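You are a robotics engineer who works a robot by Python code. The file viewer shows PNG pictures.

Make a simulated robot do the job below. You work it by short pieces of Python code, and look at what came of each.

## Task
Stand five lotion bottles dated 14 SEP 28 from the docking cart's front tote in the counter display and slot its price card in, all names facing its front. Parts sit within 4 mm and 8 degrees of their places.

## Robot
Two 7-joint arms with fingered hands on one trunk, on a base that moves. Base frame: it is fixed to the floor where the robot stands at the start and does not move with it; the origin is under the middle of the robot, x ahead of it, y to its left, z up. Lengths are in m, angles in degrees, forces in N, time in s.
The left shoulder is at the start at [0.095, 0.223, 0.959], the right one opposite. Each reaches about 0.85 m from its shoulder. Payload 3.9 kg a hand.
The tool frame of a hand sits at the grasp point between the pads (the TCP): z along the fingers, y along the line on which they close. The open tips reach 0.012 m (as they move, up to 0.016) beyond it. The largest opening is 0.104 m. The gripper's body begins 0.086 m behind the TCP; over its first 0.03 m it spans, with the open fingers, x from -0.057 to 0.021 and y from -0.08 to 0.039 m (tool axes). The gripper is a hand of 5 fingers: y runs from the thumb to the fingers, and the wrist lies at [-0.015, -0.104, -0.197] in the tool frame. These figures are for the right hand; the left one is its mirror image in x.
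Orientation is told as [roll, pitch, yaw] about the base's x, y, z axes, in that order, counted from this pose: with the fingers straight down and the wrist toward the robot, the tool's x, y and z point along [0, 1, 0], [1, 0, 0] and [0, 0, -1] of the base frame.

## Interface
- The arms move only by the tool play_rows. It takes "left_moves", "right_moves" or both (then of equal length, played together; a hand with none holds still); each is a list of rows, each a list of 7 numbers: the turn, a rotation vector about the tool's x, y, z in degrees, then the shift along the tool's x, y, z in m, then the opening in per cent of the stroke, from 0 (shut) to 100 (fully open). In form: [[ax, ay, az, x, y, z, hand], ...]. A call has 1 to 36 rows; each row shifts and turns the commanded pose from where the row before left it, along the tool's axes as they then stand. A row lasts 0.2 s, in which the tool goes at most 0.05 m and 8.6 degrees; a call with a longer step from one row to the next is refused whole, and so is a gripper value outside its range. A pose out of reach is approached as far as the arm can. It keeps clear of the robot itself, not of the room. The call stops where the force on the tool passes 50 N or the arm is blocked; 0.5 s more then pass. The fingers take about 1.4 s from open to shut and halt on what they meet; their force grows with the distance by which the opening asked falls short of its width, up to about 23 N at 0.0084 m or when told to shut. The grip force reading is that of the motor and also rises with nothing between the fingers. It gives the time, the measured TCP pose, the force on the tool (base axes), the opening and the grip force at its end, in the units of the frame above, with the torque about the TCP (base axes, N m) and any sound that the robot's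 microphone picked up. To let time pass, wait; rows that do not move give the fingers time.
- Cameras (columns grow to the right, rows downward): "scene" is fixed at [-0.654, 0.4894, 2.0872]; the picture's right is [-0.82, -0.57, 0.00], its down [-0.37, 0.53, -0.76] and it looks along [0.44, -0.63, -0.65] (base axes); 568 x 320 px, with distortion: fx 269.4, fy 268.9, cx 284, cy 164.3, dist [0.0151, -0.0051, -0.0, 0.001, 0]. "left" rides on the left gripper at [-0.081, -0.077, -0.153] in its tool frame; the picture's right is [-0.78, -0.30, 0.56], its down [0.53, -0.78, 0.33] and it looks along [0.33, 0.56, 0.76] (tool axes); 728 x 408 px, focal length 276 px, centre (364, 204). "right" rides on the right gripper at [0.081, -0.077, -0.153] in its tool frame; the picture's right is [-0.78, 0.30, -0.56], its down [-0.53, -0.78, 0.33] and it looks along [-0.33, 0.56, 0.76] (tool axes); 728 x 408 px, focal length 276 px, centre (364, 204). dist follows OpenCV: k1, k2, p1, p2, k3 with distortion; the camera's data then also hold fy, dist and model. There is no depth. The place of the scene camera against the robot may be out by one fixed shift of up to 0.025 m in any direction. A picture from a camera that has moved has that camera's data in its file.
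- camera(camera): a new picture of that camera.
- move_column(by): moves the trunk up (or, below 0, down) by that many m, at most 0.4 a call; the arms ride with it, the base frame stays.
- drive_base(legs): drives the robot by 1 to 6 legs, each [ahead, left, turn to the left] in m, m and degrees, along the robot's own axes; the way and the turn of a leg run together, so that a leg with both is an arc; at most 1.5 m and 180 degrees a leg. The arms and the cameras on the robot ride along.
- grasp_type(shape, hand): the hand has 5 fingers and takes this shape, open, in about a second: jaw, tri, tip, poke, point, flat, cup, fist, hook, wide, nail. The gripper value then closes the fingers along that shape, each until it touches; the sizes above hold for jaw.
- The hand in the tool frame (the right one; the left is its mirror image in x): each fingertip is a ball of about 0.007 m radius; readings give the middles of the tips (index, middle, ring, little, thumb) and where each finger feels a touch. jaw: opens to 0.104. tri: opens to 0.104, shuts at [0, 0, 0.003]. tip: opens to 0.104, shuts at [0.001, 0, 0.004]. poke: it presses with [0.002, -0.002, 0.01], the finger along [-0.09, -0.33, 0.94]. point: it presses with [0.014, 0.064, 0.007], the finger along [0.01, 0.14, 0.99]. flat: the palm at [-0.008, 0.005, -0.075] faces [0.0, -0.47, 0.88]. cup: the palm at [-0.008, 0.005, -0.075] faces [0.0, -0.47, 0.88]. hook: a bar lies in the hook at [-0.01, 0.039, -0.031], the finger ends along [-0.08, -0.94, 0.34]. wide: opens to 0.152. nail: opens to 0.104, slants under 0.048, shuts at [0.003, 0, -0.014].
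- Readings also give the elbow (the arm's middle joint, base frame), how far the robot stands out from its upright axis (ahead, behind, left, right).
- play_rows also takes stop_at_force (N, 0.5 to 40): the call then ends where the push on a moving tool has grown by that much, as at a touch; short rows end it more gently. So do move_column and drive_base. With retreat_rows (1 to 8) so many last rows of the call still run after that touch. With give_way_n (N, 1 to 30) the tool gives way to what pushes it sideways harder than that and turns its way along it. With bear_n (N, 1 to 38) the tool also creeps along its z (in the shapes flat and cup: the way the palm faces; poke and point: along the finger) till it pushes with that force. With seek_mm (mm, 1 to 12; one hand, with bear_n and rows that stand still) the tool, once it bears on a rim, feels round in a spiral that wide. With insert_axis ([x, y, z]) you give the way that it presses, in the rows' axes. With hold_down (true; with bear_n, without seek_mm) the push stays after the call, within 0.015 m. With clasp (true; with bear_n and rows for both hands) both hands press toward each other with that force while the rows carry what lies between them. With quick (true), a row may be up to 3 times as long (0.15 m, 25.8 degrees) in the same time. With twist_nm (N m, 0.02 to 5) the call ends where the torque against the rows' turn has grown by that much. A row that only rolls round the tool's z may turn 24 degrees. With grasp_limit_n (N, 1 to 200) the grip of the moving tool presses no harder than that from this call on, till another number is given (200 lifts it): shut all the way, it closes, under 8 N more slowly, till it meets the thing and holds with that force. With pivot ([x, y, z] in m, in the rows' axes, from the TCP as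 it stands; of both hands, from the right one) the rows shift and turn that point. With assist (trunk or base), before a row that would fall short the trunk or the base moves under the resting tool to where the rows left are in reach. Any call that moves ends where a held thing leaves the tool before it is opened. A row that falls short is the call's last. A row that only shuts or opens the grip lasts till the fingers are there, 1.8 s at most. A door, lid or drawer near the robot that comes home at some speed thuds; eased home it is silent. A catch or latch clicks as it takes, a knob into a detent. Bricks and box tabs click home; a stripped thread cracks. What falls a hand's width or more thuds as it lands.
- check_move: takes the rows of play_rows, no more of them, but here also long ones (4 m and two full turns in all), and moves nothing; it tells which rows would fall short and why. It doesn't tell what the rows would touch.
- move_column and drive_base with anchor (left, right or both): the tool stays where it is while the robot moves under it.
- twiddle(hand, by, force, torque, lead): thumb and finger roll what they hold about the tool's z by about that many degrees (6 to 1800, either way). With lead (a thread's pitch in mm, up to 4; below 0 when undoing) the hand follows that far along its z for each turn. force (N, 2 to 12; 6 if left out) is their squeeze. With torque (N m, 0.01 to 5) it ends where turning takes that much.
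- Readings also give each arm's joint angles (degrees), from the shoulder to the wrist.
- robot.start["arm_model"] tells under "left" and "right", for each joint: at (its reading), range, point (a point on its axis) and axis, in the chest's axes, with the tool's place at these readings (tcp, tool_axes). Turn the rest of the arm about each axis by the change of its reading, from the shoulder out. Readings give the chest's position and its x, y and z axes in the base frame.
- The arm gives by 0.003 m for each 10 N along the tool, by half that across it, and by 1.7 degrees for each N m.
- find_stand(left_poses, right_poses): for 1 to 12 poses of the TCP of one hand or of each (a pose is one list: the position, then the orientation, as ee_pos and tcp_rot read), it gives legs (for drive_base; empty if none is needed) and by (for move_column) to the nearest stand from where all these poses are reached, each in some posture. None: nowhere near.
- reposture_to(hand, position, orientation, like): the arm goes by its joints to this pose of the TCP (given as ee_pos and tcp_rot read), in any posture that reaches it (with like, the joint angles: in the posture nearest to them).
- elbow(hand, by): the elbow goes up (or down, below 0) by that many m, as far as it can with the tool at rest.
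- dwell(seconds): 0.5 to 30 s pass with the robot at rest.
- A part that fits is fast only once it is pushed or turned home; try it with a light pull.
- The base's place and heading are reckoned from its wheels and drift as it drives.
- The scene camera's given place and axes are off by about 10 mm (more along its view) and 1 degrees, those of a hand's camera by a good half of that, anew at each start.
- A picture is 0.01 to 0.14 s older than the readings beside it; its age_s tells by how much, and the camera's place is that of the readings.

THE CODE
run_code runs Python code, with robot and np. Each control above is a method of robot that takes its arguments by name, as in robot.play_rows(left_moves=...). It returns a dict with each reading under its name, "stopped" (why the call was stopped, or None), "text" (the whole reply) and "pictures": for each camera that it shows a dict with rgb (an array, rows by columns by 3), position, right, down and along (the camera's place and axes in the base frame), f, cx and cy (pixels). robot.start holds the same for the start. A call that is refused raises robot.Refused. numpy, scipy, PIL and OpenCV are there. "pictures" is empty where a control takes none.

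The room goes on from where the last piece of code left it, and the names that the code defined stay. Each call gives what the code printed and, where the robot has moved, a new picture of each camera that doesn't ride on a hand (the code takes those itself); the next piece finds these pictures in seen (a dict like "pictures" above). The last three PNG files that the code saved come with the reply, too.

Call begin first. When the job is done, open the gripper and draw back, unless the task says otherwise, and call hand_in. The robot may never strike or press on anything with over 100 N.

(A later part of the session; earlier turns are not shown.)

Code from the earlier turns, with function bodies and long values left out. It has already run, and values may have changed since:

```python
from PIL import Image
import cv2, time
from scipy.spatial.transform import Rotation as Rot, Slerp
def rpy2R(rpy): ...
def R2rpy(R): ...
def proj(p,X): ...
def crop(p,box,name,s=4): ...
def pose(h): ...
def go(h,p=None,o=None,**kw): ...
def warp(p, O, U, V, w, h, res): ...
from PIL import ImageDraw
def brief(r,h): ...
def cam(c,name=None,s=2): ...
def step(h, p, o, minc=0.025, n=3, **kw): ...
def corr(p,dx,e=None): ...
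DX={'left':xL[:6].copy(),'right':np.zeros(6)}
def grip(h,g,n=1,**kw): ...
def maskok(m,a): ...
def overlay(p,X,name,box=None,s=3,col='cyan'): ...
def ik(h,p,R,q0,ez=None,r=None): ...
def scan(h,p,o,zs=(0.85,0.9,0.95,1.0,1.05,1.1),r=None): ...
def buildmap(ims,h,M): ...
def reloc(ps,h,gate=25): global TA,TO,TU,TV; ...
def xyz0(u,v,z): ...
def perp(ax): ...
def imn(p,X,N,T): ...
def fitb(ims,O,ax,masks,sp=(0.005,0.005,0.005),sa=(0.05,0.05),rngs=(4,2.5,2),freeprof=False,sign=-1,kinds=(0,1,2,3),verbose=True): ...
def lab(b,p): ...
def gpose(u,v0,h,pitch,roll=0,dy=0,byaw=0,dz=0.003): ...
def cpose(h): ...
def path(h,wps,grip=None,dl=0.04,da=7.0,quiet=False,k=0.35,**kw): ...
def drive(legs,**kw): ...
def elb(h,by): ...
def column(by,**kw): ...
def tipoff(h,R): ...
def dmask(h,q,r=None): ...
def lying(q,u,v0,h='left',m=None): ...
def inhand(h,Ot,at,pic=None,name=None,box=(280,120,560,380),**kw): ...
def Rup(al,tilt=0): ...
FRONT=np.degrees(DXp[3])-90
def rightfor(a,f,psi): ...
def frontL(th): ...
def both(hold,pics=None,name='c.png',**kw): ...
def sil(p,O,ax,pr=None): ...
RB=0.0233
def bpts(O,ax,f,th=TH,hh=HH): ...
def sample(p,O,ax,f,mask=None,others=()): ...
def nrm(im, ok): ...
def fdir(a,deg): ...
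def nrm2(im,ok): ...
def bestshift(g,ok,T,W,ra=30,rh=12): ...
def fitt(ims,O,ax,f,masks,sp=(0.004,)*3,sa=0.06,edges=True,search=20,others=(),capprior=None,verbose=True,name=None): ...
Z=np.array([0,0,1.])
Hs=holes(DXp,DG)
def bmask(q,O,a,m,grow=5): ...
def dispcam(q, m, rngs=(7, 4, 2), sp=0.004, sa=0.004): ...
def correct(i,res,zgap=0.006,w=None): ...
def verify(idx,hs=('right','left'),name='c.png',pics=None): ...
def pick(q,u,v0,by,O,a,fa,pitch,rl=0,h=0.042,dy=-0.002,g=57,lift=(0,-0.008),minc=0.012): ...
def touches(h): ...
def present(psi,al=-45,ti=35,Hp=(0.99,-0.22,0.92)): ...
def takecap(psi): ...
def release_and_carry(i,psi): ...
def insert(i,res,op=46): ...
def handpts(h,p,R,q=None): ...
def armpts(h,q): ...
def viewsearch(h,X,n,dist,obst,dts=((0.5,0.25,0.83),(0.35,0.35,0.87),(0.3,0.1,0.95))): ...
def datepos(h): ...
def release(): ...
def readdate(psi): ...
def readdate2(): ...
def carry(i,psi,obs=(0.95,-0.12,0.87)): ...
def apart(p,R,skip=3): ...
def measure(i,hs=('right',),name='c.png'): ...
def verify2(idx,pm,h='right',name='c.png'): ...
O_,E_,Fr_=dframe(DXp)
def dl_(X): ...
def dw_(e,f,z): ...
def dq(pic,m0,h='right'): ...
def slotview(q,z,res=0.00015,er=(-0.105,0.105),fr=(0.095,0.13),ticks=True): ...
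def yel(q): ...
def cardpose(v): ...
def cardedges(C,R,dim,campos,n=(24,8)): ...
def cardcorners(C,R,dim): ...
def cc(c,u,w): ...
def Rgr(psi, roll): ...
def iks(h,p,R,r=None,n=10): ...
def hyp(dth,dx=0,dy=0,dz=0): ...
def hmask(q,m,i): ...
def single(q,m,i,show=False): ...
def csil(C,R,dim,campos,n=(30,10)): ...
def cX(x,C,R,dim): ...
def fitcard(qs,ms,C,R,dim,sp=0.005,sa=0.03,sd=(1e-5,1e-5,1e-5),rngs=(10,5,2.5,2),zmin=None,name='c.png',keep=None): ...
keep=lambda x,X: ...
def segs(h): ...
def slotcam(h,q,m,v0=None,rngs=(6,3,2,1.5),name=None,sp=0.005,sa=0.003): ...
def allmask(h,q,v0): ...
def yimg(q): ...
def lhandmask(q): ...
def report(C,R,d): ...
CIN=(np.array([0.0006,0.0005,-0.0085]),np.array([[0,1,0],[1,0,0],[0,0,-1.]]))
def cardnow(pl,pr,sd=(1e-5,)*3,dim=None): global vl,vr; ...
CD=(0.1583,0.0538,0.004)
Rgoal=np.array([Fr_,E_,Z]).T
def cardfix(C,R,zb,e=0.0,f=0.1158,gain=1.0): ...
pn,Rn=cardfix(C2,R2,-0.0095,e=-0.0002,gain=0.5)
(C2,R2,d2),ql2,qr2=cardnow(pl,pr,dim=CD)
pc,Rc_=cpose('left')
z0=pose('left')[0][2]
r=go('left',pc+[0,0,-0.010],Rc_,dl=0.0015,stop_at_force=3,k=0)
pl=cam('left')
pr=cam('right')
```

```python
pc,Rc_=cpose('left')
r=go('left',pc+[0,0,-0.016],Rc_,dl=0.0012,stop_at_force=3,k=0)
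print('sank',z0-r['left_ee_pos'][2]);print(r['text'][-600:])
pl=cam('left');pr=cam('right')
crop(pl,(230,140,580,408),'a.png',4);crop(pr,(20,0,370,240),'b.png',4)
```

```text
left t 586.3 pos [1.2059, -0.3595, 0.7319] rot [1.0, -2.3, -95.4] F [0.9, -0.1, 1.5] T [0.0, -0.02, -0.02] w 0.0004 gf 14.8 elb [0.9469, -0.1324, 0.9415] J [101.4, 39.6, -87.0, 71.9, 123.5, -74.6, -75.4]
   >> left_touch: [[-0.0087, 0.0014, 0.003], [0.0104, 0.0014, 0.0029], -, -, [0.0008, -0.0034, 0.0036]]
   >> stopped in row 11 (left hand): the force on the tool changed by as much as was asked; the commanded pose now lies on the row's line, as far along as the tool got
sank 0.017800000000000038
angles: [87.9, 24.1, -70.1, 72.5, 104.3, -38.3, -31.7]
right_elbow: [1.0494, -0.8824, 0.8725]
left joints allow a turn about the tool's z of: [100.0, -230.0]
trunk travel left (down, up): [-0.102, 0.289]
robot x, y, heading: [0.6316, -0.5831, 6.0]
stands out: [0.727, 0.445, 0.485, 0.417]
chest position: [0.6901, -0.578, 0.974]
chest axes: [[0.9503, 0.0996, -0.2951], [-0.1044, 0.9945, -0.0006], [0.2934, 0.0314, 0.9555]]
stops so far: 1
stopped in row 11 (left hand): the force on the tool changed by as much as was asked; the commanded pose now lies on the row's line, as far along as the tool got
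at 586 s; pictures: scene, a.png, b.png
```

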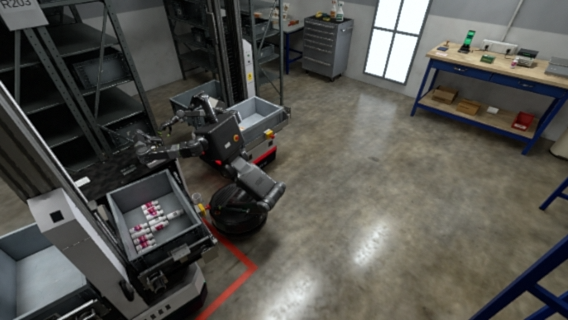

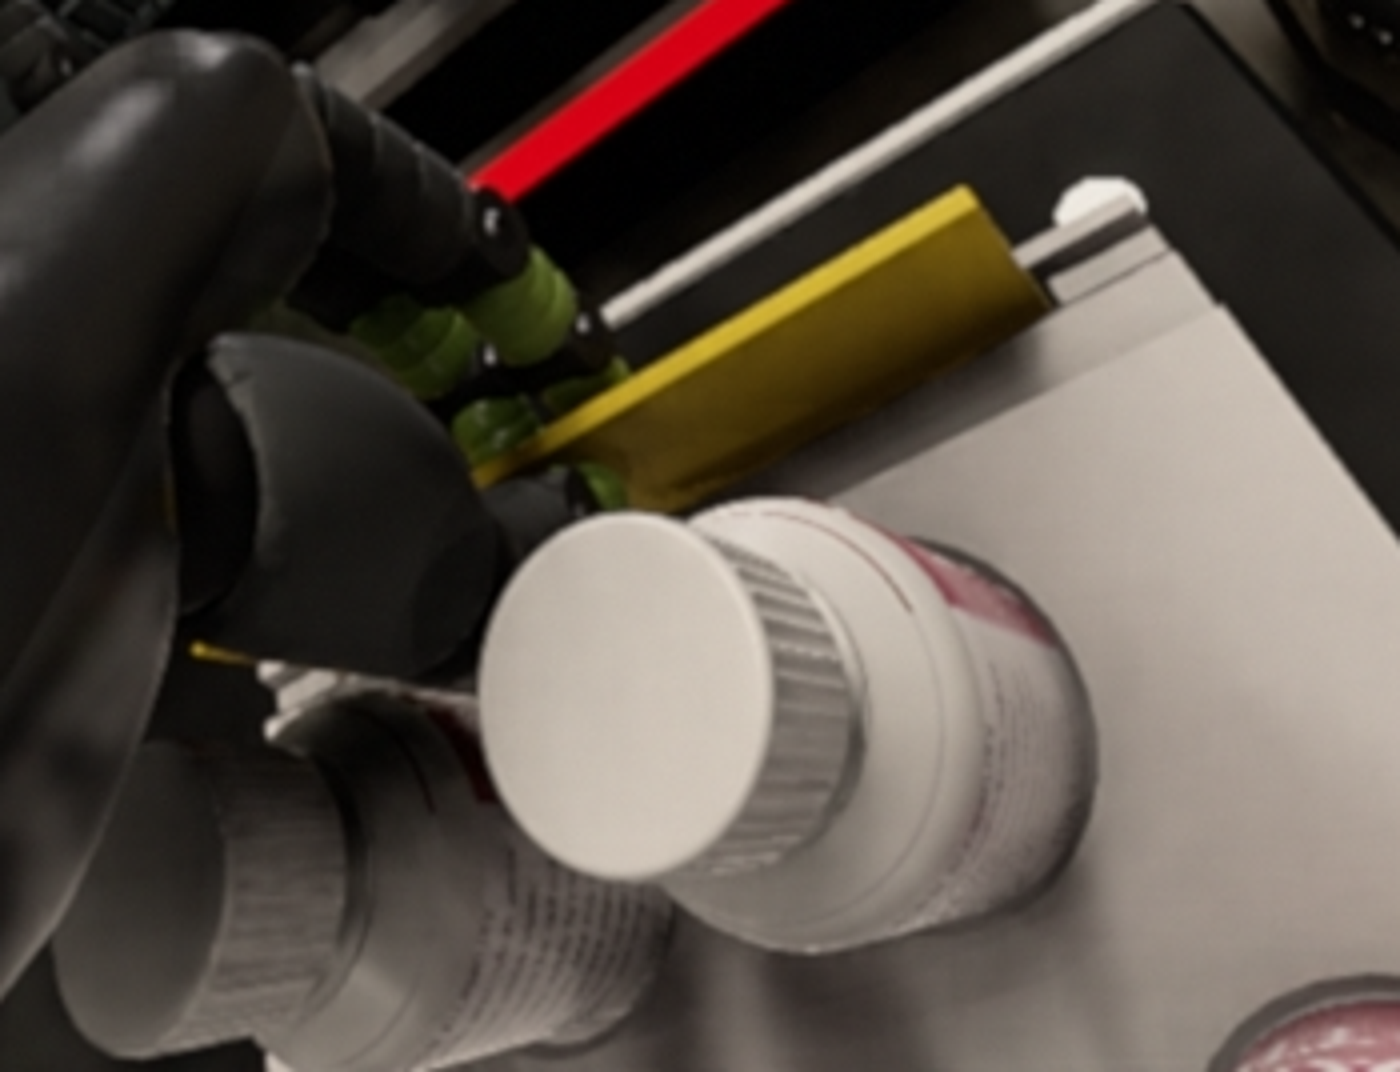

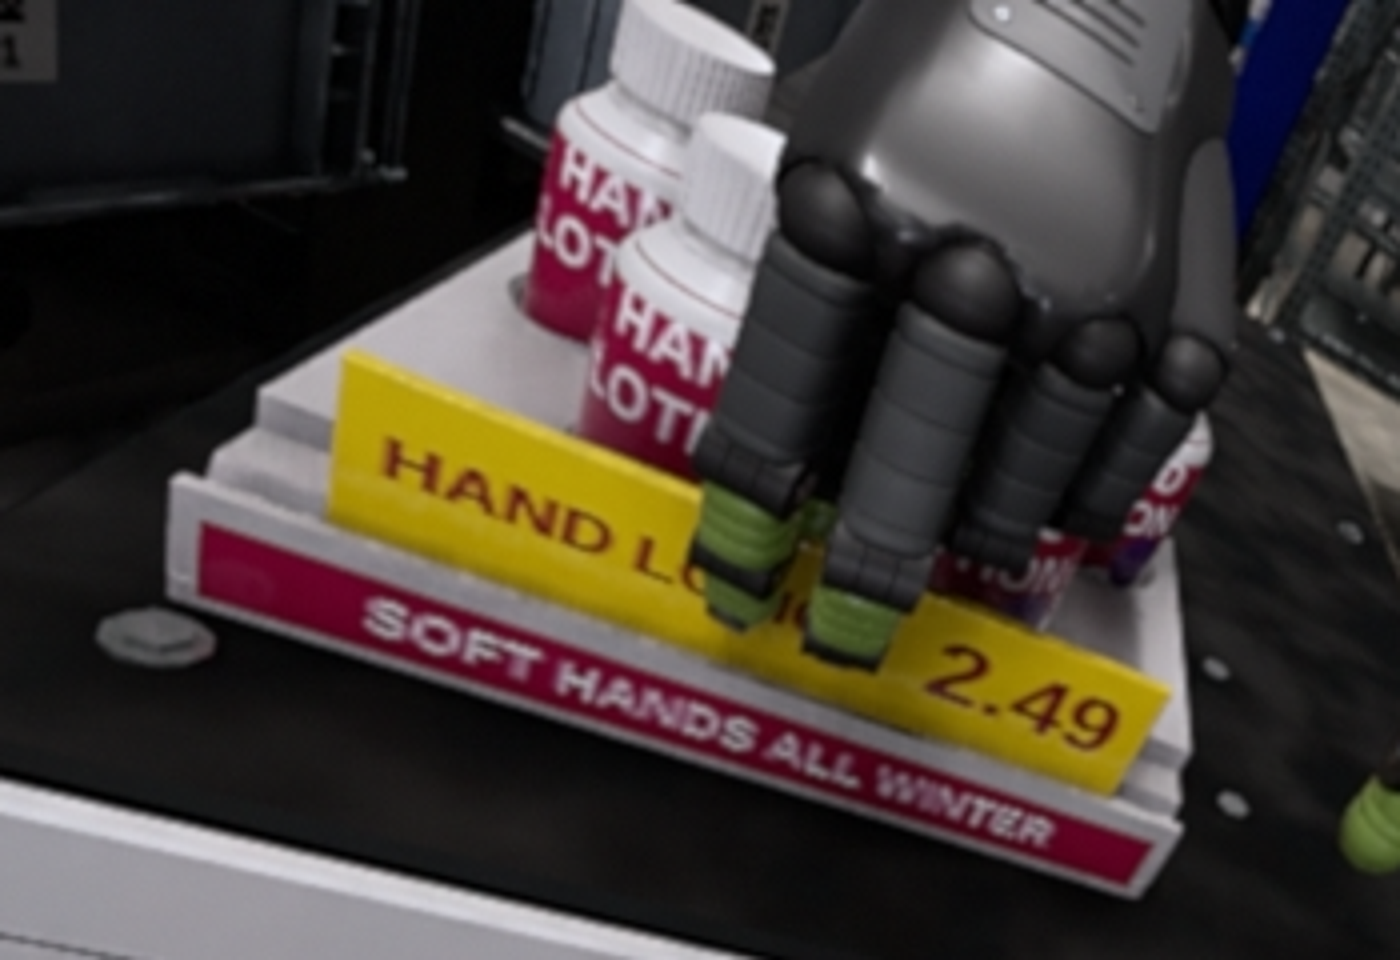

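```python
r=grip('left',11);brief(r,'left');print(r['left_fingertips'],touches('left'))
p,R=pose('left')
r=go('left',p+[0,0,0.03],None,dl=0.004,stop_at_force=3)
pr=cam('right');crop(pr,(20,0,370,240),'b.png',4)
```

```text
left t 587.8 pos [1.2058, -0.3596, 0.7314] rot [1.0, -2.3, -95.4] F [0.0, -0.1, -0.9] T [-0.01, 0.03, 0.01] w 0.0107 gf 0.1 elb [0.9438, -0.1328, 0.9387] J [101.4, 39.6, -87.0, 71.9, 123.5, -74.5, -75.4]
   >> left_mean force: [0.01, 0.23, 0.42]
   >> right_mean force: [0.02, 0.0, -0.03]
[[-0.0084, 0.0136, 0.0044], [0.0093, 0.0135, 0.0043], [0.0252, -0.007, -0.0581], [0.0371, -0.0086, -0.0629], [0.0004, -0.0137, 0.0033]] [None, None, None, None, None]
left t 589.9 pos [1.2054, -0.36, 0.7613] rot [0.9, -2.3, -95.4] F [-0.2, 0.3, 0.0] T [-0.03, -0.01, 0.01] w 0.0106 gf 0.0 elb [0.9454, -0.1315, 0.948] J [103.7, 39.6, -85.6, 72.3, 123.7, -77.1, -73.0]
at 590 s; pictures: scene, b.png
```

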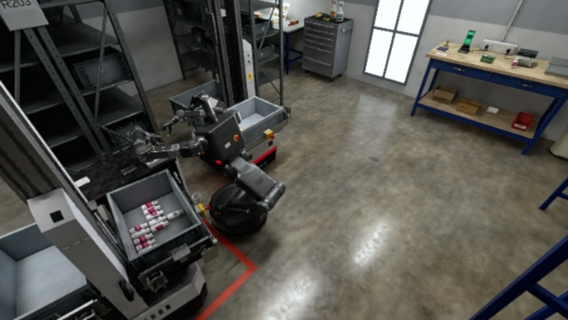

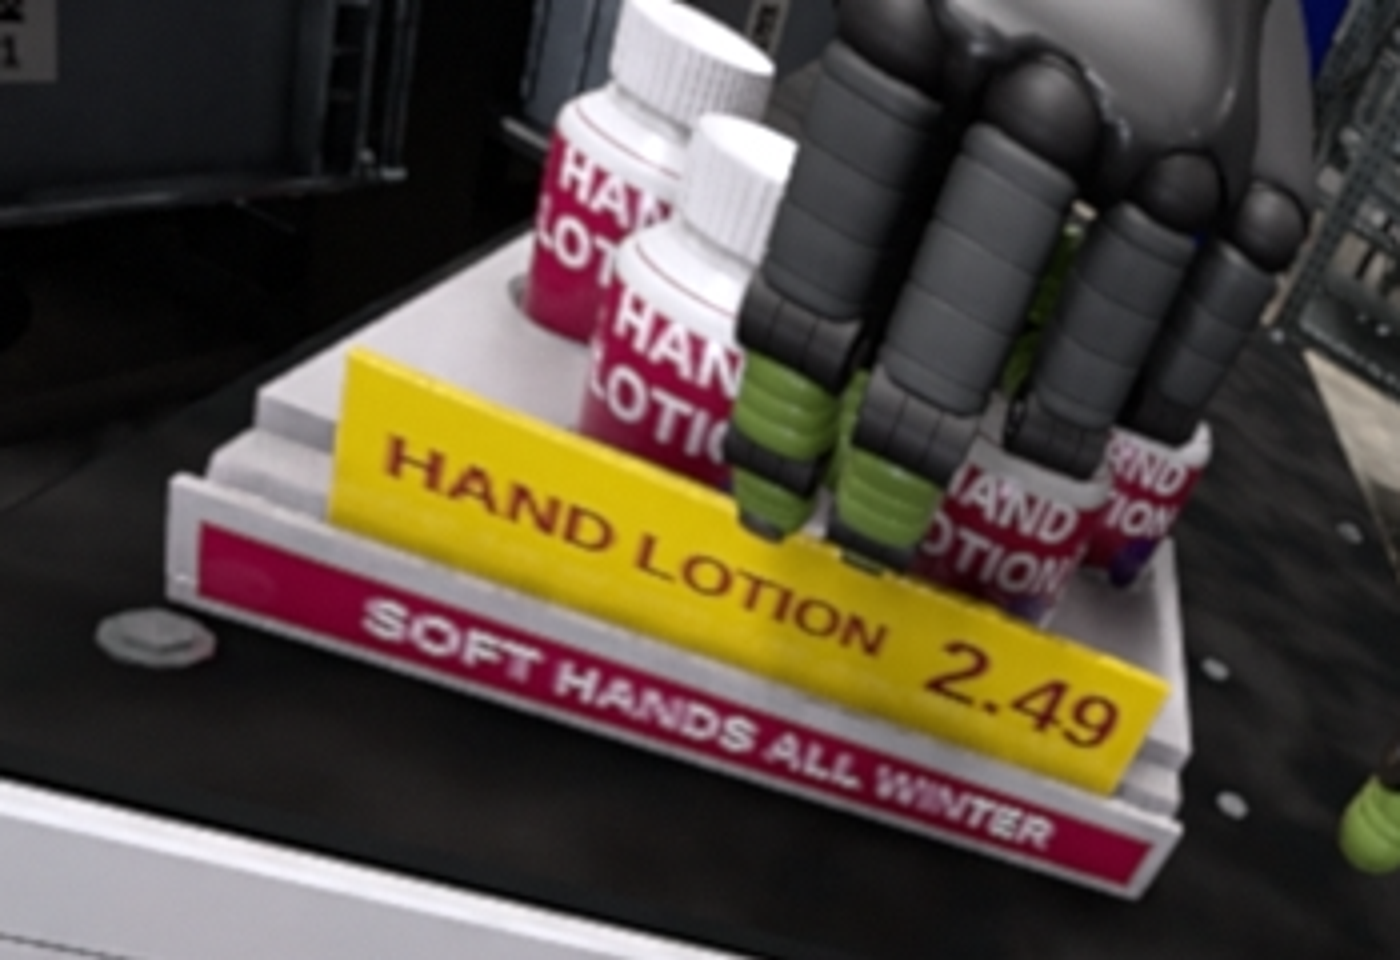

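```python
p,R=cpose('left');go('left',p+[0,0,0.05],None,dl=0.01,quiet=True)
go('left',(1.21,-0.36,0.87),(0,0,FRONT),dl=0.015)
pl=cam('left');pr=cam('right')
qr=corr(pr,DX['right']);ql=corr(pl,DX['left'])
vr=np.array([-0.0008,0.0042,-0.0032,0,0,0]);vl=np.array([-0.001,0.006,-0.002,0,0,0])
qr2,vr=slotcam('right',qr,allmask('right',qr,vr),vr,rngs=(3,2,1.5));ql2,vl=slotcam('left',ql,allmask('left',ql,vl),vl,rngs=(4,2,1.5))
keep2=lambda x,X:X[:,2]>0.7136+0.0
C3,R3,d3=fitcard([ql2,qr2],[dmask('left',ql),dmask('right',qr)],dw_(0,0.1158,0.0252),Rgoal,CD,rngs=(4,2.5,2),keep=keep2,sa=0.02)
report(C3,R3,d3);print('top centre',dl_(C3))
```

```text
left t 592.7 pos [1.2099, -0.3585, 0.8705] rot [0.2, -0.1, -96.7] F [-0.3, 0.0, 0.0] T [0.01, -0.01, 0.02] w 0.0106 gf 0.1 elb [0.9546, -0.149, 1.0069] J [115.4, 35.8, -84.7, 66.3, 127.0, -88.6, -68.2]
  slotcam right mm [-0.2  4.4 -3.2] deg [-0.07 -0.11  0.22] n 114 rms 0.29
  slotcam left mm [-0.6  4.9 -3.7] deg [0.05 0.01 0.21] n 50 rms 0.32
  card dv mm [ 0.4 -0.9  1.9] deg [ 0.05 -0.06 -0.24] dim [158.3  53.8   4. ] n [38, 35] rms 0.35 sd [0.2 0.1 0.2] [0.3 1.1 0.2]
bottom corners (E,Fr,z) [[-78.6, 116.3, -26.8], [79.7, 117.0, -26.6]] mid [  0.6 116.6 -26.7] yaw -0.24 lean to front -0.06 lean +E -0.05
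top centre [  0.5 116.6  27.1]
at 593 s; pictures: scene, c.png
```

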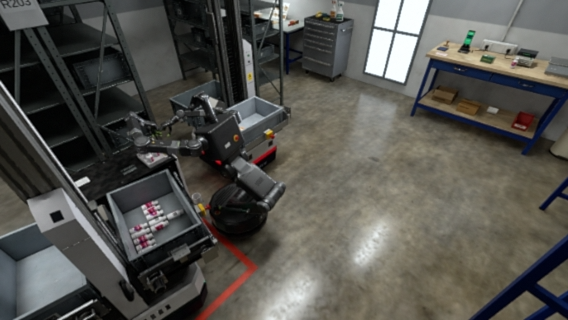

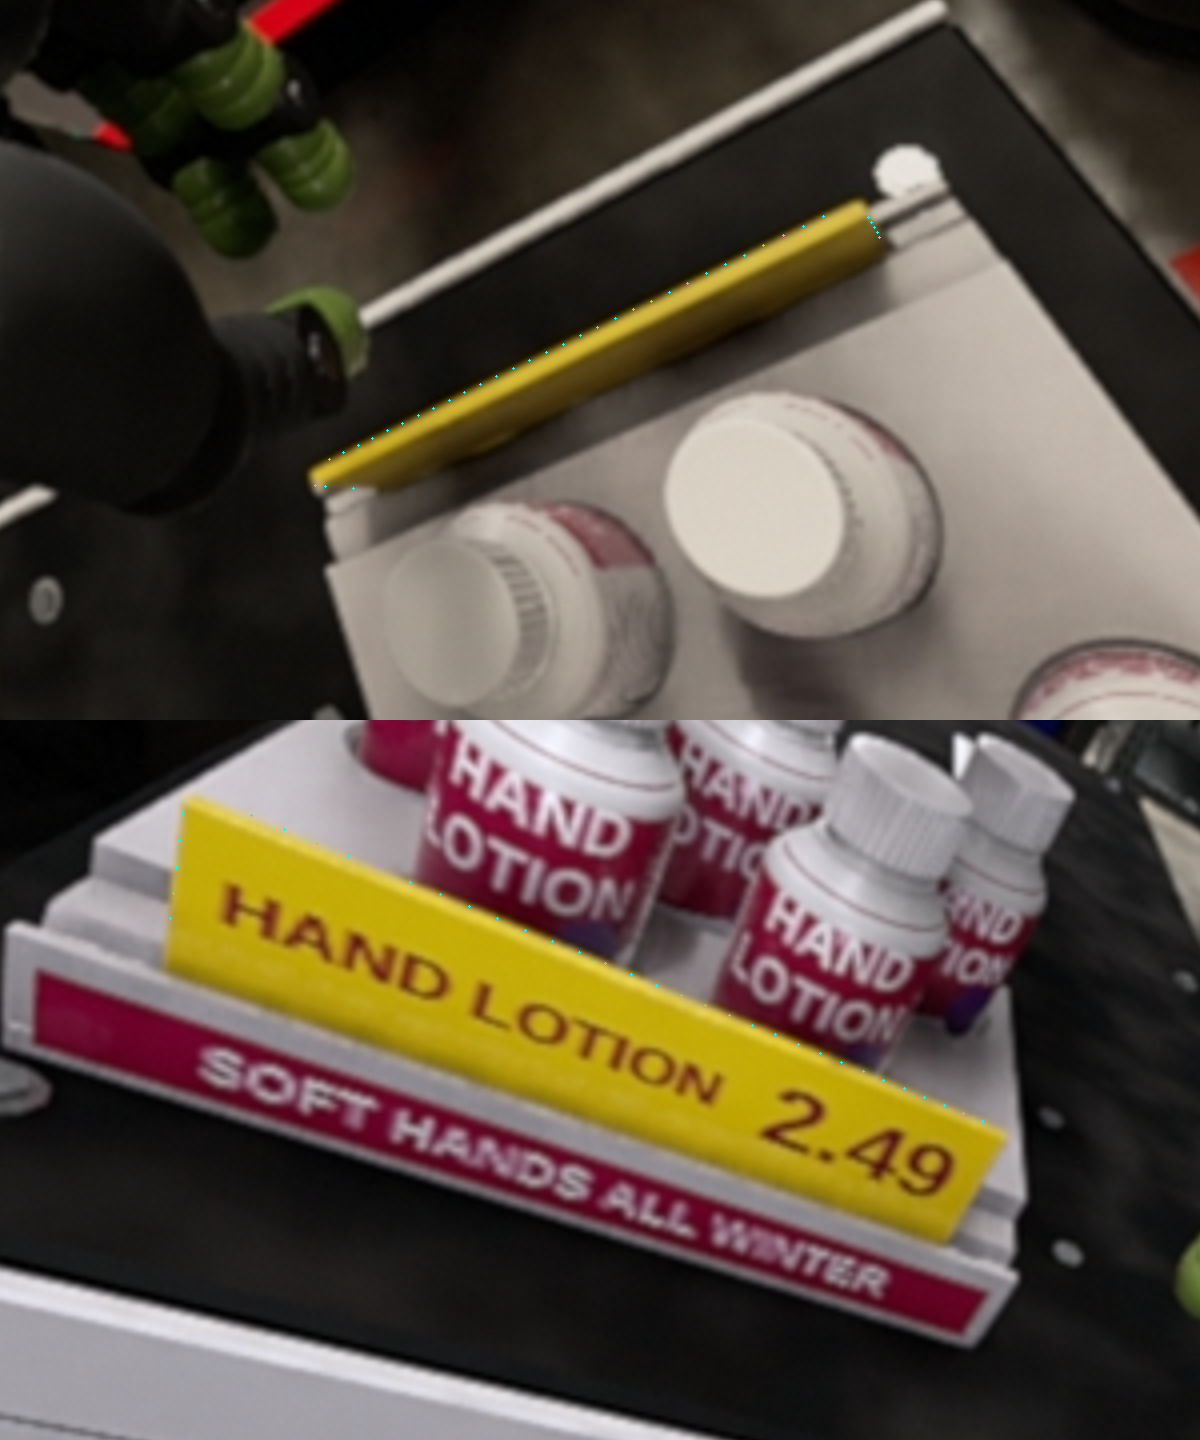

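```python
r=grip('left',0,grasp_limit_n=15);print(r['left_fingertips'])
Rp=rpy2R((0,0,FRONT));tipy=np.mean([r['left_fingertips'][0][1],r['left_fingertips'][1][1]])
pc0=np.array([1.2059,-0.3598,0])-Rp[:,1]*tipy
go('left',pc0+[0,0,0.775],Rp,dl=0.012,quiet=True)
r=go('left',pc0+[0,0,0.745],Rp,dl=0.0015,stop_at_force=2);zc=r['left_ee_pos'][2]
p,R=pose('left');r=go('left',p-[0,0,0.006],None,dl=0.0008,stop_at_force=6);print('first touch',zc,'pressed',r['left_ee_pos'][2],r['left_contact_force'])
pr2=cam('right');crop(pr2,(20,0,370,240),'b.png',4)
p,R=pose('left');go('left',p+[0,0,0.03],None,dl=0.006,quiet=True);go('left',(1.21,-0.36,0.87),Rp,dl=0.015)
pl=cam('left');pr3=cam('right')
qr=corr(pr3,DX['right']);ql=corr(pl,DX['left'])
qr2,vr=slotcam('right',qr,allmask('right',qr,vr),vr,rngs=(3,2,1.5));ql2,vl=slotcam('left',ql,allmask('left',ql,vl),vl,rngs=(4,2,1.5))
C3,R3,d3=fitcard([ql2,qr2],[dmask('left',ql),dmask('right',qr)],dw_(0,0.1158,0.0252),Rgoal,CD,rngs=(4,2.5,2),keep=keep2,sa=0.02,name=None)
report(C3,R3,d3);print('top centre',dl_(C3))
```

```text
[[-0.0098, 0.0032, 0.0038], [0.0092, 0.0036, 0.0043], [0.0252, -0.0076, -0.0551], [0.0361, -0.0083, -0.0616], [-0.0003, -0.0062, 0.003]]
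left t 599.8 pos [1.2061, -0.3571, 0.7524] rot [0.1, -0.2, -96.7] F [0.1, -0.2, 0.3] T [0.02, -0.04, -0.01] w 0.0001 gf 14.8 elb [0.9522, -0.1397, 0.9494] J [102.9, 38.1, -85.3, 70.4, 121.7, -79.1, -73.7]
   >> stopped in row 17 (left hand): the force on the tool changed by as much as was asked; the commanded pose now lies on the row's line, as far along as the tool got
left t 601.9 pos [1.2056, -0.3581, 0.7535] rot [0.1, -0.3, -96.6] F [-0.4, -0.6, 2.1] T [-0.01, -0.01, 0.03] w 0.0001 gf 15.0 elb [0.9514, -0.1377, 0.9471] J [102.8, 38.1, -85.1, 70.7, 121.4, -79.0, -73.5]
   >> stopped in row 8 (left hand): the force on the tool changed by as much as was asked; the commanded pose now lies on the row's line, as far along as the tool got
first touch 0.7524 pressed 0.7535 [-0.4, -0.6, 2.1]
left t 605.0 pos [1.2093, -0.36, 0.8697] rot [0.0, -0.1, -96.8] F [-1.1, -0.3, 0.4] T [0.0, 0.02, 0.0] w 0.0001 gf 15.1 elb [0.9621, -0.1523, 0.9978] J [112.8, 35.3, -80.7, 65.7, 124.3, -90.2, -67.6]
  slotcam right mm [-0.2  4.4 -3.2] deg [-0.06 -0.13  0.23] n 114 rms 0.29
  slotcam left mm [-1.7  4.6 -5.1] deg [0.05 0.02 0.22] n 50 rms 0.35
  card dv mm [ 0.8 -0.5  2. ] deg [ 0.07  0.03 -0.27] dim [158.3  53.8   4. ] n [38, 35] rms 0.35 sd [0.2 0.1 0.2] [0.2 1.1 0.2]
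bottom corners (E,Fr,z) [[-78.3, 115.8, -26.7], [80.0, 116.6, -26.5]] mid [  0.9 116.2 -26.6] yaw -0.27 lean to front 0.03 lean +E -0.07
top centre [  0.8 116.2  27.2]
at 605 s; pictures: scene, b.png
```

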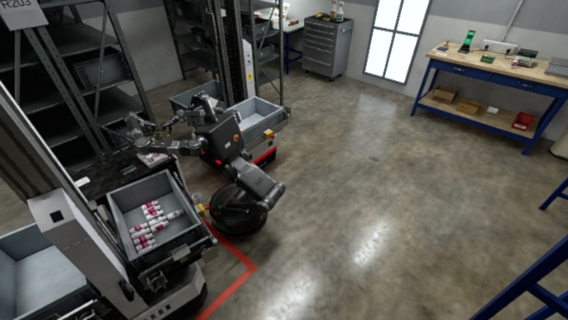

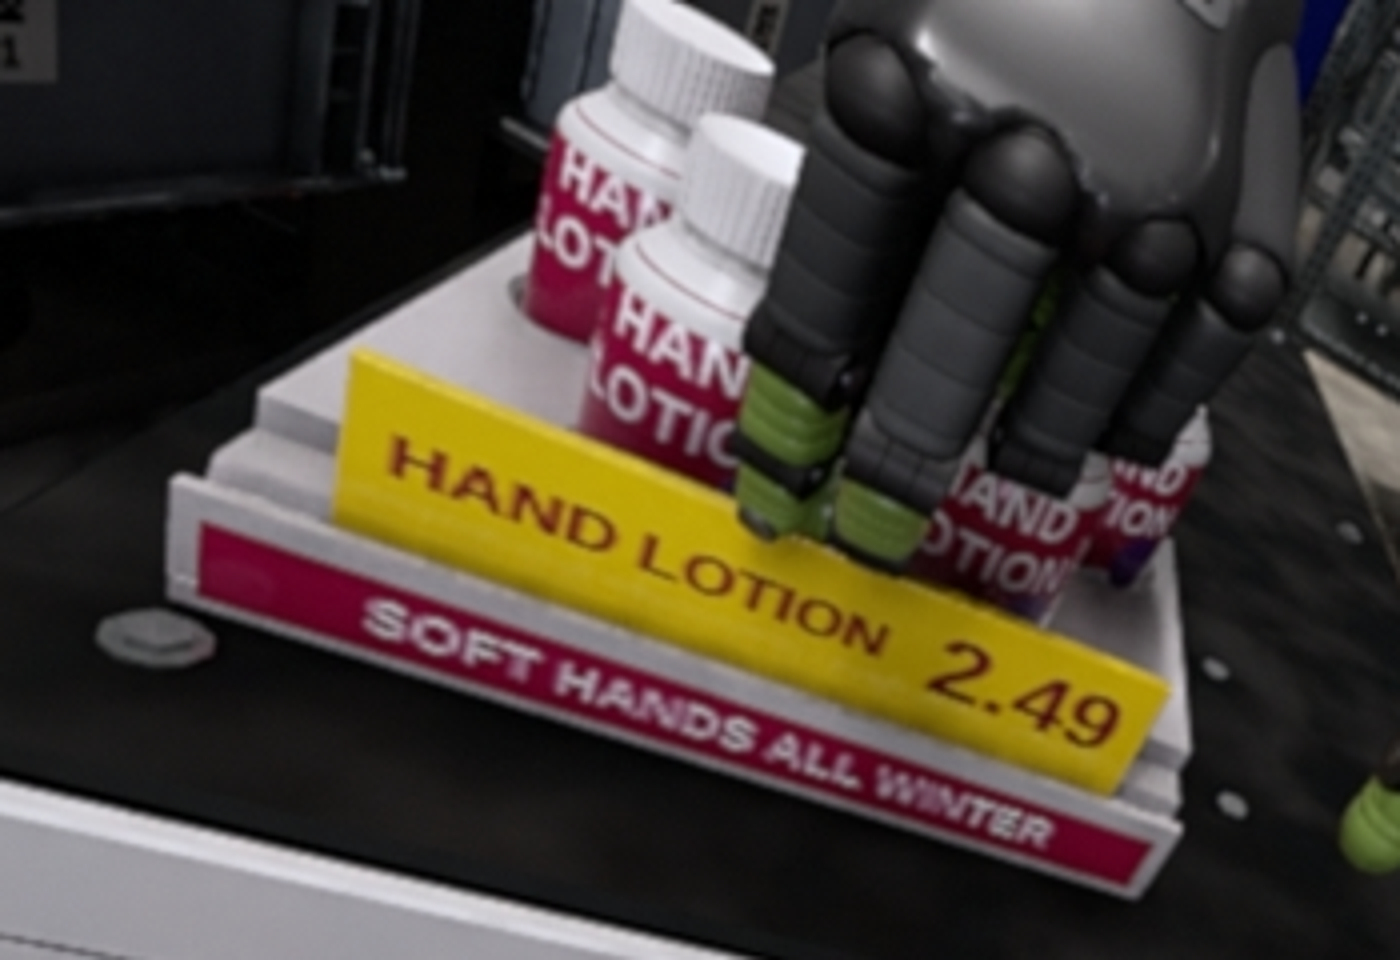

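```python
grip('left',60)
go('left',(1.20,-0.33,0.92),None,dl=0.02,quiet=True)
step('left',(1.10,-0.05,0.95),(0,-5,-10),n=3,dl=0.03,da=6)
go('right',(1.295,-0.50,0.84),(10,-20,66),dl=0.02,da=4,quiet=True)
obst=[(dw_(e,f,-0.03),0.03) for e in np.arange(-0.14,0.25,0.04) for f in np.arange(-0.04,0.18,0.04)]+[(Hs[j]+[0,0,z],0.026) for j in range(5) for z in (0.02,0.06)]+[(dw_(e,0.116,0.01),0.02) for e in (-0.07,-0.035,0,0.035,0.07)]
VS={}
for i,az in ((2,8),(0,-8)):
    el=38;n=np.cos(np.radians(el))*(Fr_*np.cos(np.radians(az))+E_*np.sin(np.radians(az)))+np.sin(np.radians(el))*Z
    print(i);VS[i]=viewsearch('right',Hs[i]+[0,0,0.03],n,0.26,obst,dts=((0.115,0.33,0.94),(0.05,0.55,0.83),(-0.1,0.6,0.8)))
```

```text
left t 612.1 pos [1.1013, -0.049, 0.9509] rot [-0.1, -5.4, -10.0] F [0.3, 0.9, 0.0] T [0.01, -0.02, 0.01] w 0.0635 gf 0.0 elb [0.7188, -0.0257, 0.9909] J [122.7, 83.6, -76.4, 90.7, 98.0, -77.6, -7.3]
  min clear ('upper', (0.135, 'rightwall'))
2
141 c0.033 [ 1.262  -0.2635  0.8716] [-69.  38. 165.] [ 104.  -13.  -71.   36.  111.  -62. -165.] (0.05, 0.55, 0.83)
149 c0.038 [ 1.228  -0.2717  0.8724] [-63.  27. 177.] [ 106.  -21.  -60.   16.  112.  -82. -172.] (0.115, 0.33, 0.94)
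0
23 c0.025 [ 1.2238 -0.2896  0.8533] [-26. -29.  99.] [ 98.   3. -78.  71.  86. -28. -33.] (0.115, 0.33, 0.94)
29 c0.034 [ 1.2126 -0.2822  0.8486] [-42.  -4. 116.] [107.  -2. -84.  68.  88. -39. -53.] (0.05, 0.55, 0.83)
36 c0.050 [ 1.2028 -0.2685  0.8726] [-41. -21. 117.] [101.   0. -78.  70.  97. -31. -59.] (0.115, 0.33, 0.94)
40 c0.021 [ 1.1987 -0.2808  0.8295] [-40.   7. 124.] [107.  -7. -84.  64.  90. -49. -63.] (-0.1, 0.6, 0.8)
44 c0.047 [ 1.1919 -0.2639  0.8645] [-52.   8. 128.] [107.  -4. -83.  71.  84. -41. -67.] (0.05, 0.55, 0.83)
55 c0.067 [ 1.1735 -0.2518  0.8838] [-52.  -9. 133.] [102.  -2. -78.  70. 101. -36. -78.] (0.115, 0.33, 0.94)
at 614 s; pictures: scene
```

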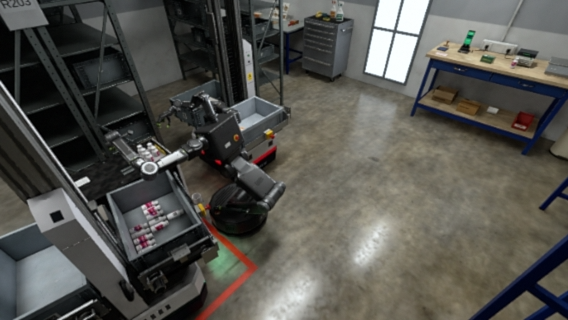

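```python
for i,az,el in ((2,6,35),(0,-6,35),(4,0,35)):
    n=np.cos(np.radians(el))*(Fr_*np.cos(np.radians(az))+E_*np.sin(np.radians(az)))+np.sin(np.radians(el))*Z
    print(i);VS[i]=viewsearch('right',Hs[i]+[0,0,0.03],n,0.35 if i<3 else 0.29,obst,dts=((0.115,0.33,0.94),(0.05,0.55,0.83),(-0.1,0.6,0.8)))
```

```text
2
29 c0.048 [ 1.3042 -0.4456  0.7763] [45.  2. 40.] [ 94.   8. -70.  41. 113. -58.  -0.] (0.05, 0.55, 0.83)
31 c0.042 [ 1.27   -0.4259  0.7865] [58.  7. 40.] [ 91.   9. -69.  45. 120. -59.   8.] (-0.1, 0.6, 0.8)
33 c0.073 [ 1.3642 -0.4355  0.8029] [ 35. -17.  39.] [ 94.   6. -66.  37. 111. -46. -17.] (0.115, 0.33, 0.94)
40 c0.058 [ 1.3382 -0.4492  0.7829] [44. -3. 26.] [ 95.  14. -77.  53. 107. -40.  17.] (0.115, 0.33, 0.94)
49 c0.052 [ 1.2945 -0.4262  0.7865] [46. -4. 51.] [ 96.  -3. -62.  20. 118. -70. -22.] (-0.1, 0.6, 0.8)
51 c0.040 [ 1.2725 -0.4465  0.7745] [54. 15. 30.] [ 94.  15. -77.  56. 114. -53.  27.] (0.05, 0.55, 0.83)
0
12 c0.053 [ 1.1919 -0.3847  0.8409] [-15. -14.  99.] [102.  13. -77.  81.  95. -49. -33.] (-0.1, 0.6, 0.8)
14 c0.048 [ 1.1836 -0.397   0.8213] [  1. -18.  83.] [ 98.  16. -76.  83.  95. -47. -16.] (-0.1, 0.6, 0.8)
18 c0.105 [ 1.2076 -0.3635  0.9039] [-29. -32. 103.] [ 97.  16. -70.  87.  89. -33. -35.] (0.115, 0.33, 0.94)
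19 c0.082 [ 1.2094 -0.376   0.876 ] [-30. -15. 104.] [103.  14. -76.  85.  86. -43. -35.] (0.05, 0.55, 0.83)
21 c0.070 [ 1.2113 -0.3948  0.8504] [-14. -21.  88.] [100.  17. -76.  86.  85. -43. -17.] (0.05, 0.55, 0.83)
24 c0.059 [ 1.1918 -0.3704  0.8608] [-30.  -6. 113.] [105.  10. -77.  81.  93. -51. -47.] (-0.1, 0.6, 0.8)
4
15 c0.053 [ 1.301  -0.4459  0.769 ] [ 19. -17.  60.] [ 92.  13. -70.  55. 107. -49. -25.] (0.05, 0.55, 0.83)
16 c0.030 [ 1.2631 -0.4366  0.7583] [ 33. -13.  58.] [ 89.  12. -69.  53. 113. -55. -21.] (-0.1, 0.6, 0.8)
18 c0.063 [ 1.3254 -0.4415  0.7904] [ 24. -27.  47.] [ 89.  17. -70.  62. 103. -34. -15.] (0.115, 0.33, 0.94)
20 c0.078 [ 1.3336 -0.4222  0.8191] [  7. -34.  67.] [ 90.  12. -63.  55. 109. -40. -43.] (0.115, 0.33, 0.94)
21 c0.032 [ 1.2763 -0.4554  0.7514] [34. -9. 45.] [ 90.  18. -74.  63. 106. -46.  -2.] (0.05, 0.55, 0.83)
23 c0.067 [ 1.3175 -0.4315  0.7922] [  2. -21.  77.] [ 94.   8. -67.  48. 108. -53. -47.] (0.05, 0.55, 0.83)
at 614 s; pictures: none, as the robot has not moved
```

```python
HP={}
for i,k in ((4,0),(2,2),(0,0)):
    _,_,pp,RR,qj,_=VS[i][k]
    if i==0: go('right',(1.27,-0.44,0.86),(5,-15,75),dl=0.02,da=4,quiet=True)
    r=go('right',pp,RR,dl=0.02,da=4,stop_at_force=5);assert not r['stopped']
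    pic=cam('right');HP[i]=(pic,dmask('right',corr(pic,DX['right'])))
out=[];HQ={}
for i,(pic,m) in HP.items():
    q=corr(pic,DX['right']);v0=np.array([-0.0008,0.0042,-0.0032,0,0,0]);q2,_=slotcam('right',q,m&allmask('right',q,v0)|0,v0,rngs=(4,2,1.5));HQ[i]=q2
    mm=m.copy();cv2.fillPoly(mm,[cv2.convexHull(proj(q2,cardcorners(C3,R3,(0.162,0.058,0.008))).astype(np.int32))],0)
    for j in range(5):
        s=single(q2,mm,j)
        if s is not None: print('view',i,'bottle',j,'az %.0f el %.0f rms %.2f'%(s[4],s[5],s[3]),dl_(s[0])-dl_(Hs[j]),'name %.1f'%(np.degrees(np.arctan2(s[2][1],s[2][0]))-FRONT))
    # upright rectified view of that bottle, with the vertical plane through its axis toward the front
    d=q2['position']-(Hs[i]+[0,0,0.03]);d/=np.linalg.norm(d);U=np.cross(Z,d);U/=np.linalg.norm(U);V=np.cross(U,d)
    Oo=Hs[i]+[0,0,0.03]-U*0.04-V*0.06;im=Image.fromarray(warp(q2,Oo,U,V,400,560,0.0002));dr=ImageDraw.Draw(im)
    for hh in np.arange(0,0.05,0.003):
        X=Hs[i]+RB*Fr_+[0,0,hh];ray_=X-q2['position'];X=q2['position']+ray_*((Oo-q2['position'])@d)/(ray_@d);u_,w_=(X-Oo)@U/0.0002,(X-Oo)@V/0.0002;dr.ellipse([u_-2,w_-2,u_+2,w_+2],fill='cyan')
    out.append(np.array(im))
Image.fromarray(np.hstack(out)).save('a.png')
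Image.fromarray(HP[4][0]['rgb']).resize((1456,816),Image.BICUBIC).save('b.png')
```

```text
right t 617.6 pos [1.3019, -0.4453, 0.7696] rot [19.0, -17.0, 60.4] F [-0.1, -0.1, 0.3] T [0.02, 0.03, -0.02] w 0.0438 gf 0.1 elb [1.0678, -0.819, 0.8957] J [92.5, 12.9, -70.9, 55.0, 107.6, -49.4, -25.0]
right t 620.9 pos [1.3634, -0.4352, 0.8017] rot [35.0, -16.7, 38.7] F [-0.5, 0.0, 0.1] T [0.0, 0.02, 0.03] w 0.0438 gf 0.2 elb [1.0709, -0.7858, 0.907] J [95.1, 7.1, -67.9, 39.6, 112.1, -45.0, -14.6]
right t 627.9 pos [1.1908, -0.3857, 0.8434] rot [-15.4, -14.3, 99.2] F [0.3, -0.4, -0.4] T [-0.01, 0.02, -0.02] w 0.0438 gf 0.1 elb [1.0728, -0.8203, 0.9508] J [103.3, 13.6, -77.6, 82.5, 95.5, -48.4, -31.8]
  slotcam right mm [-0.1  4.6 -2.9] deg [ 0.02 -0.18  0.2 ] n 94 rms 0.33
view 4 bottle 2 az -6 el 28 rms 0.12 [ -1.9  -1.7 -30.1] name -1.8
view 4 bottle 3 az 16 el 34 rms 0.22 [ -3.   -5.5 -32.1] name -0.3
view 4 bottle 4 az -0 el 35 rms 0.18 [ -1.8  -4.8 -32.5] name -2.8
  slotcam right mm [ 0.6  5.1 -4.6] deg [ 0.06 -0.1   0.13] n 32 rms 0.44
view 2 bottle 2 az 6 el 35 rms 0.15 [  4.9   0.1 -29.5] name -4.3
view 2 bottle 3 az 31 el 38 rms 0.28 [  3.   -3.2 -31.1] name -1.4
view 2 bottle 4 az 16 el 41 rms 0.21 [  2.6  -1.9 -31.5] name -2.3
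  slotcam right mm [ 0.3  3.2 -4.2] deg [ 0.04 -0.11  0.24] n 98 rms 0.32
view 0 bottle 0 az -6 el 35 rms 0.13 [  1.3  -3.7 -31.8] name -0.4
view 0 bottle 3 az -16 el 41 rms 0.15 [  0.1  -5.1 -32.4] name -1.9
view 0 bottle 4 az -31 el 38 rms 0.16 [  3.2  -6.1 -35.4] name -4.1
at 628 s; pictures: scene, a.png, b.png
```

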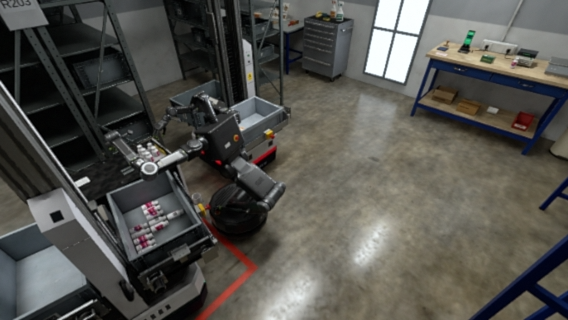

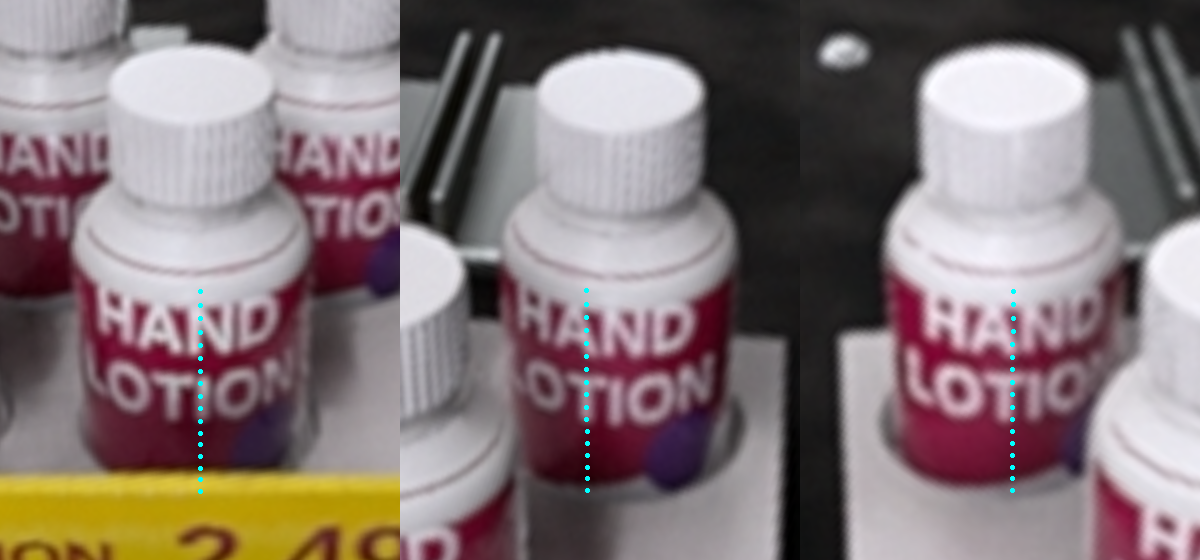

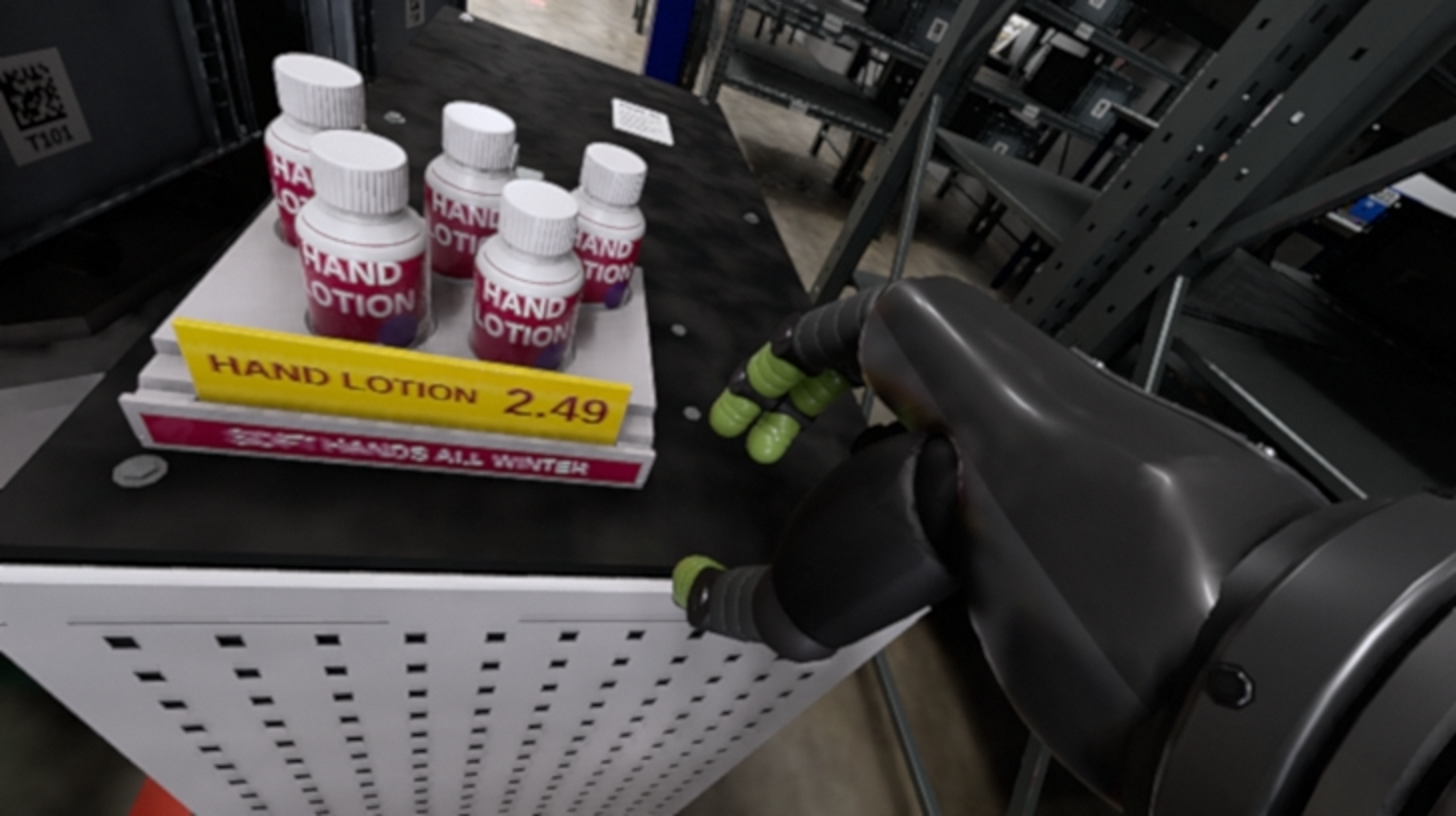

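```python
go('right',(1.16,-0.47,0.93),(0,-5,75),dl=0.025,da=5,quiet=True)
go('right',(1.04,-0.60,0.98),(0,-5,45),dl=0.03,da=5,grip=100)
step('left',(1.04,-0.12,1.0),(0,-10,0),n=2,dl=0.03,grip=100)
robot.dwell(seconds=2)
s1=cam('scene');s0=robot.start['pictures']['scene']
a=Image.fromarray(s0['rgb']).crop((90,130,230,280)).resize((700,750),Image.BICUBIC);b=Image.fromarray(s1['rgb']).crop((90,130,230,280)).resize((700,750),Image.BICUBIC)
Image.fromarray(np.hstack([np.array(a),np.array(b)])).save('a.png')
Image.fromarray(np.vstack([s0['rgb'],s1['rgb']])).resize((1136,1280),Image.BICUBIC).save('b.png')
Image.fromarray(np.vstack([cam('left')['rgb'],cam('right')['rgb']])).resize((1092,1224),Image.BICUBIC).save('c.png')
```

```text
right t 631.4 pos [1.0427, -0.6026, 0.98] rot [0.1, -5.0, 45.0] F [-0.7, -0.7, 0.5] T [-0.01, 0.02, 0.02] w 0.0967 gf 0.1 elb [0.9826, -0.995, 1.0894] J [134.4, 45.1, -75.2, 128.1, 95.2, -75.9, 51.5]
left t 634.0 pos [1.04, -0.1193, 0.999] rot [0.5, -10.0, -0.3] F [0.2, -0.3, 0.7] T [0.06, 0.0, -0.01] w 0.097 gf 0.1 elb [0.679, -0.0253, 0.9826] J [128.1, 89.7, -69.2, 113.4, 91.9, -84.3, 18.8]
  min clear ('upper', (0.132, 'rightwall'))
at 640 s; pictures: scene, a.png, b.png, c.png
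```

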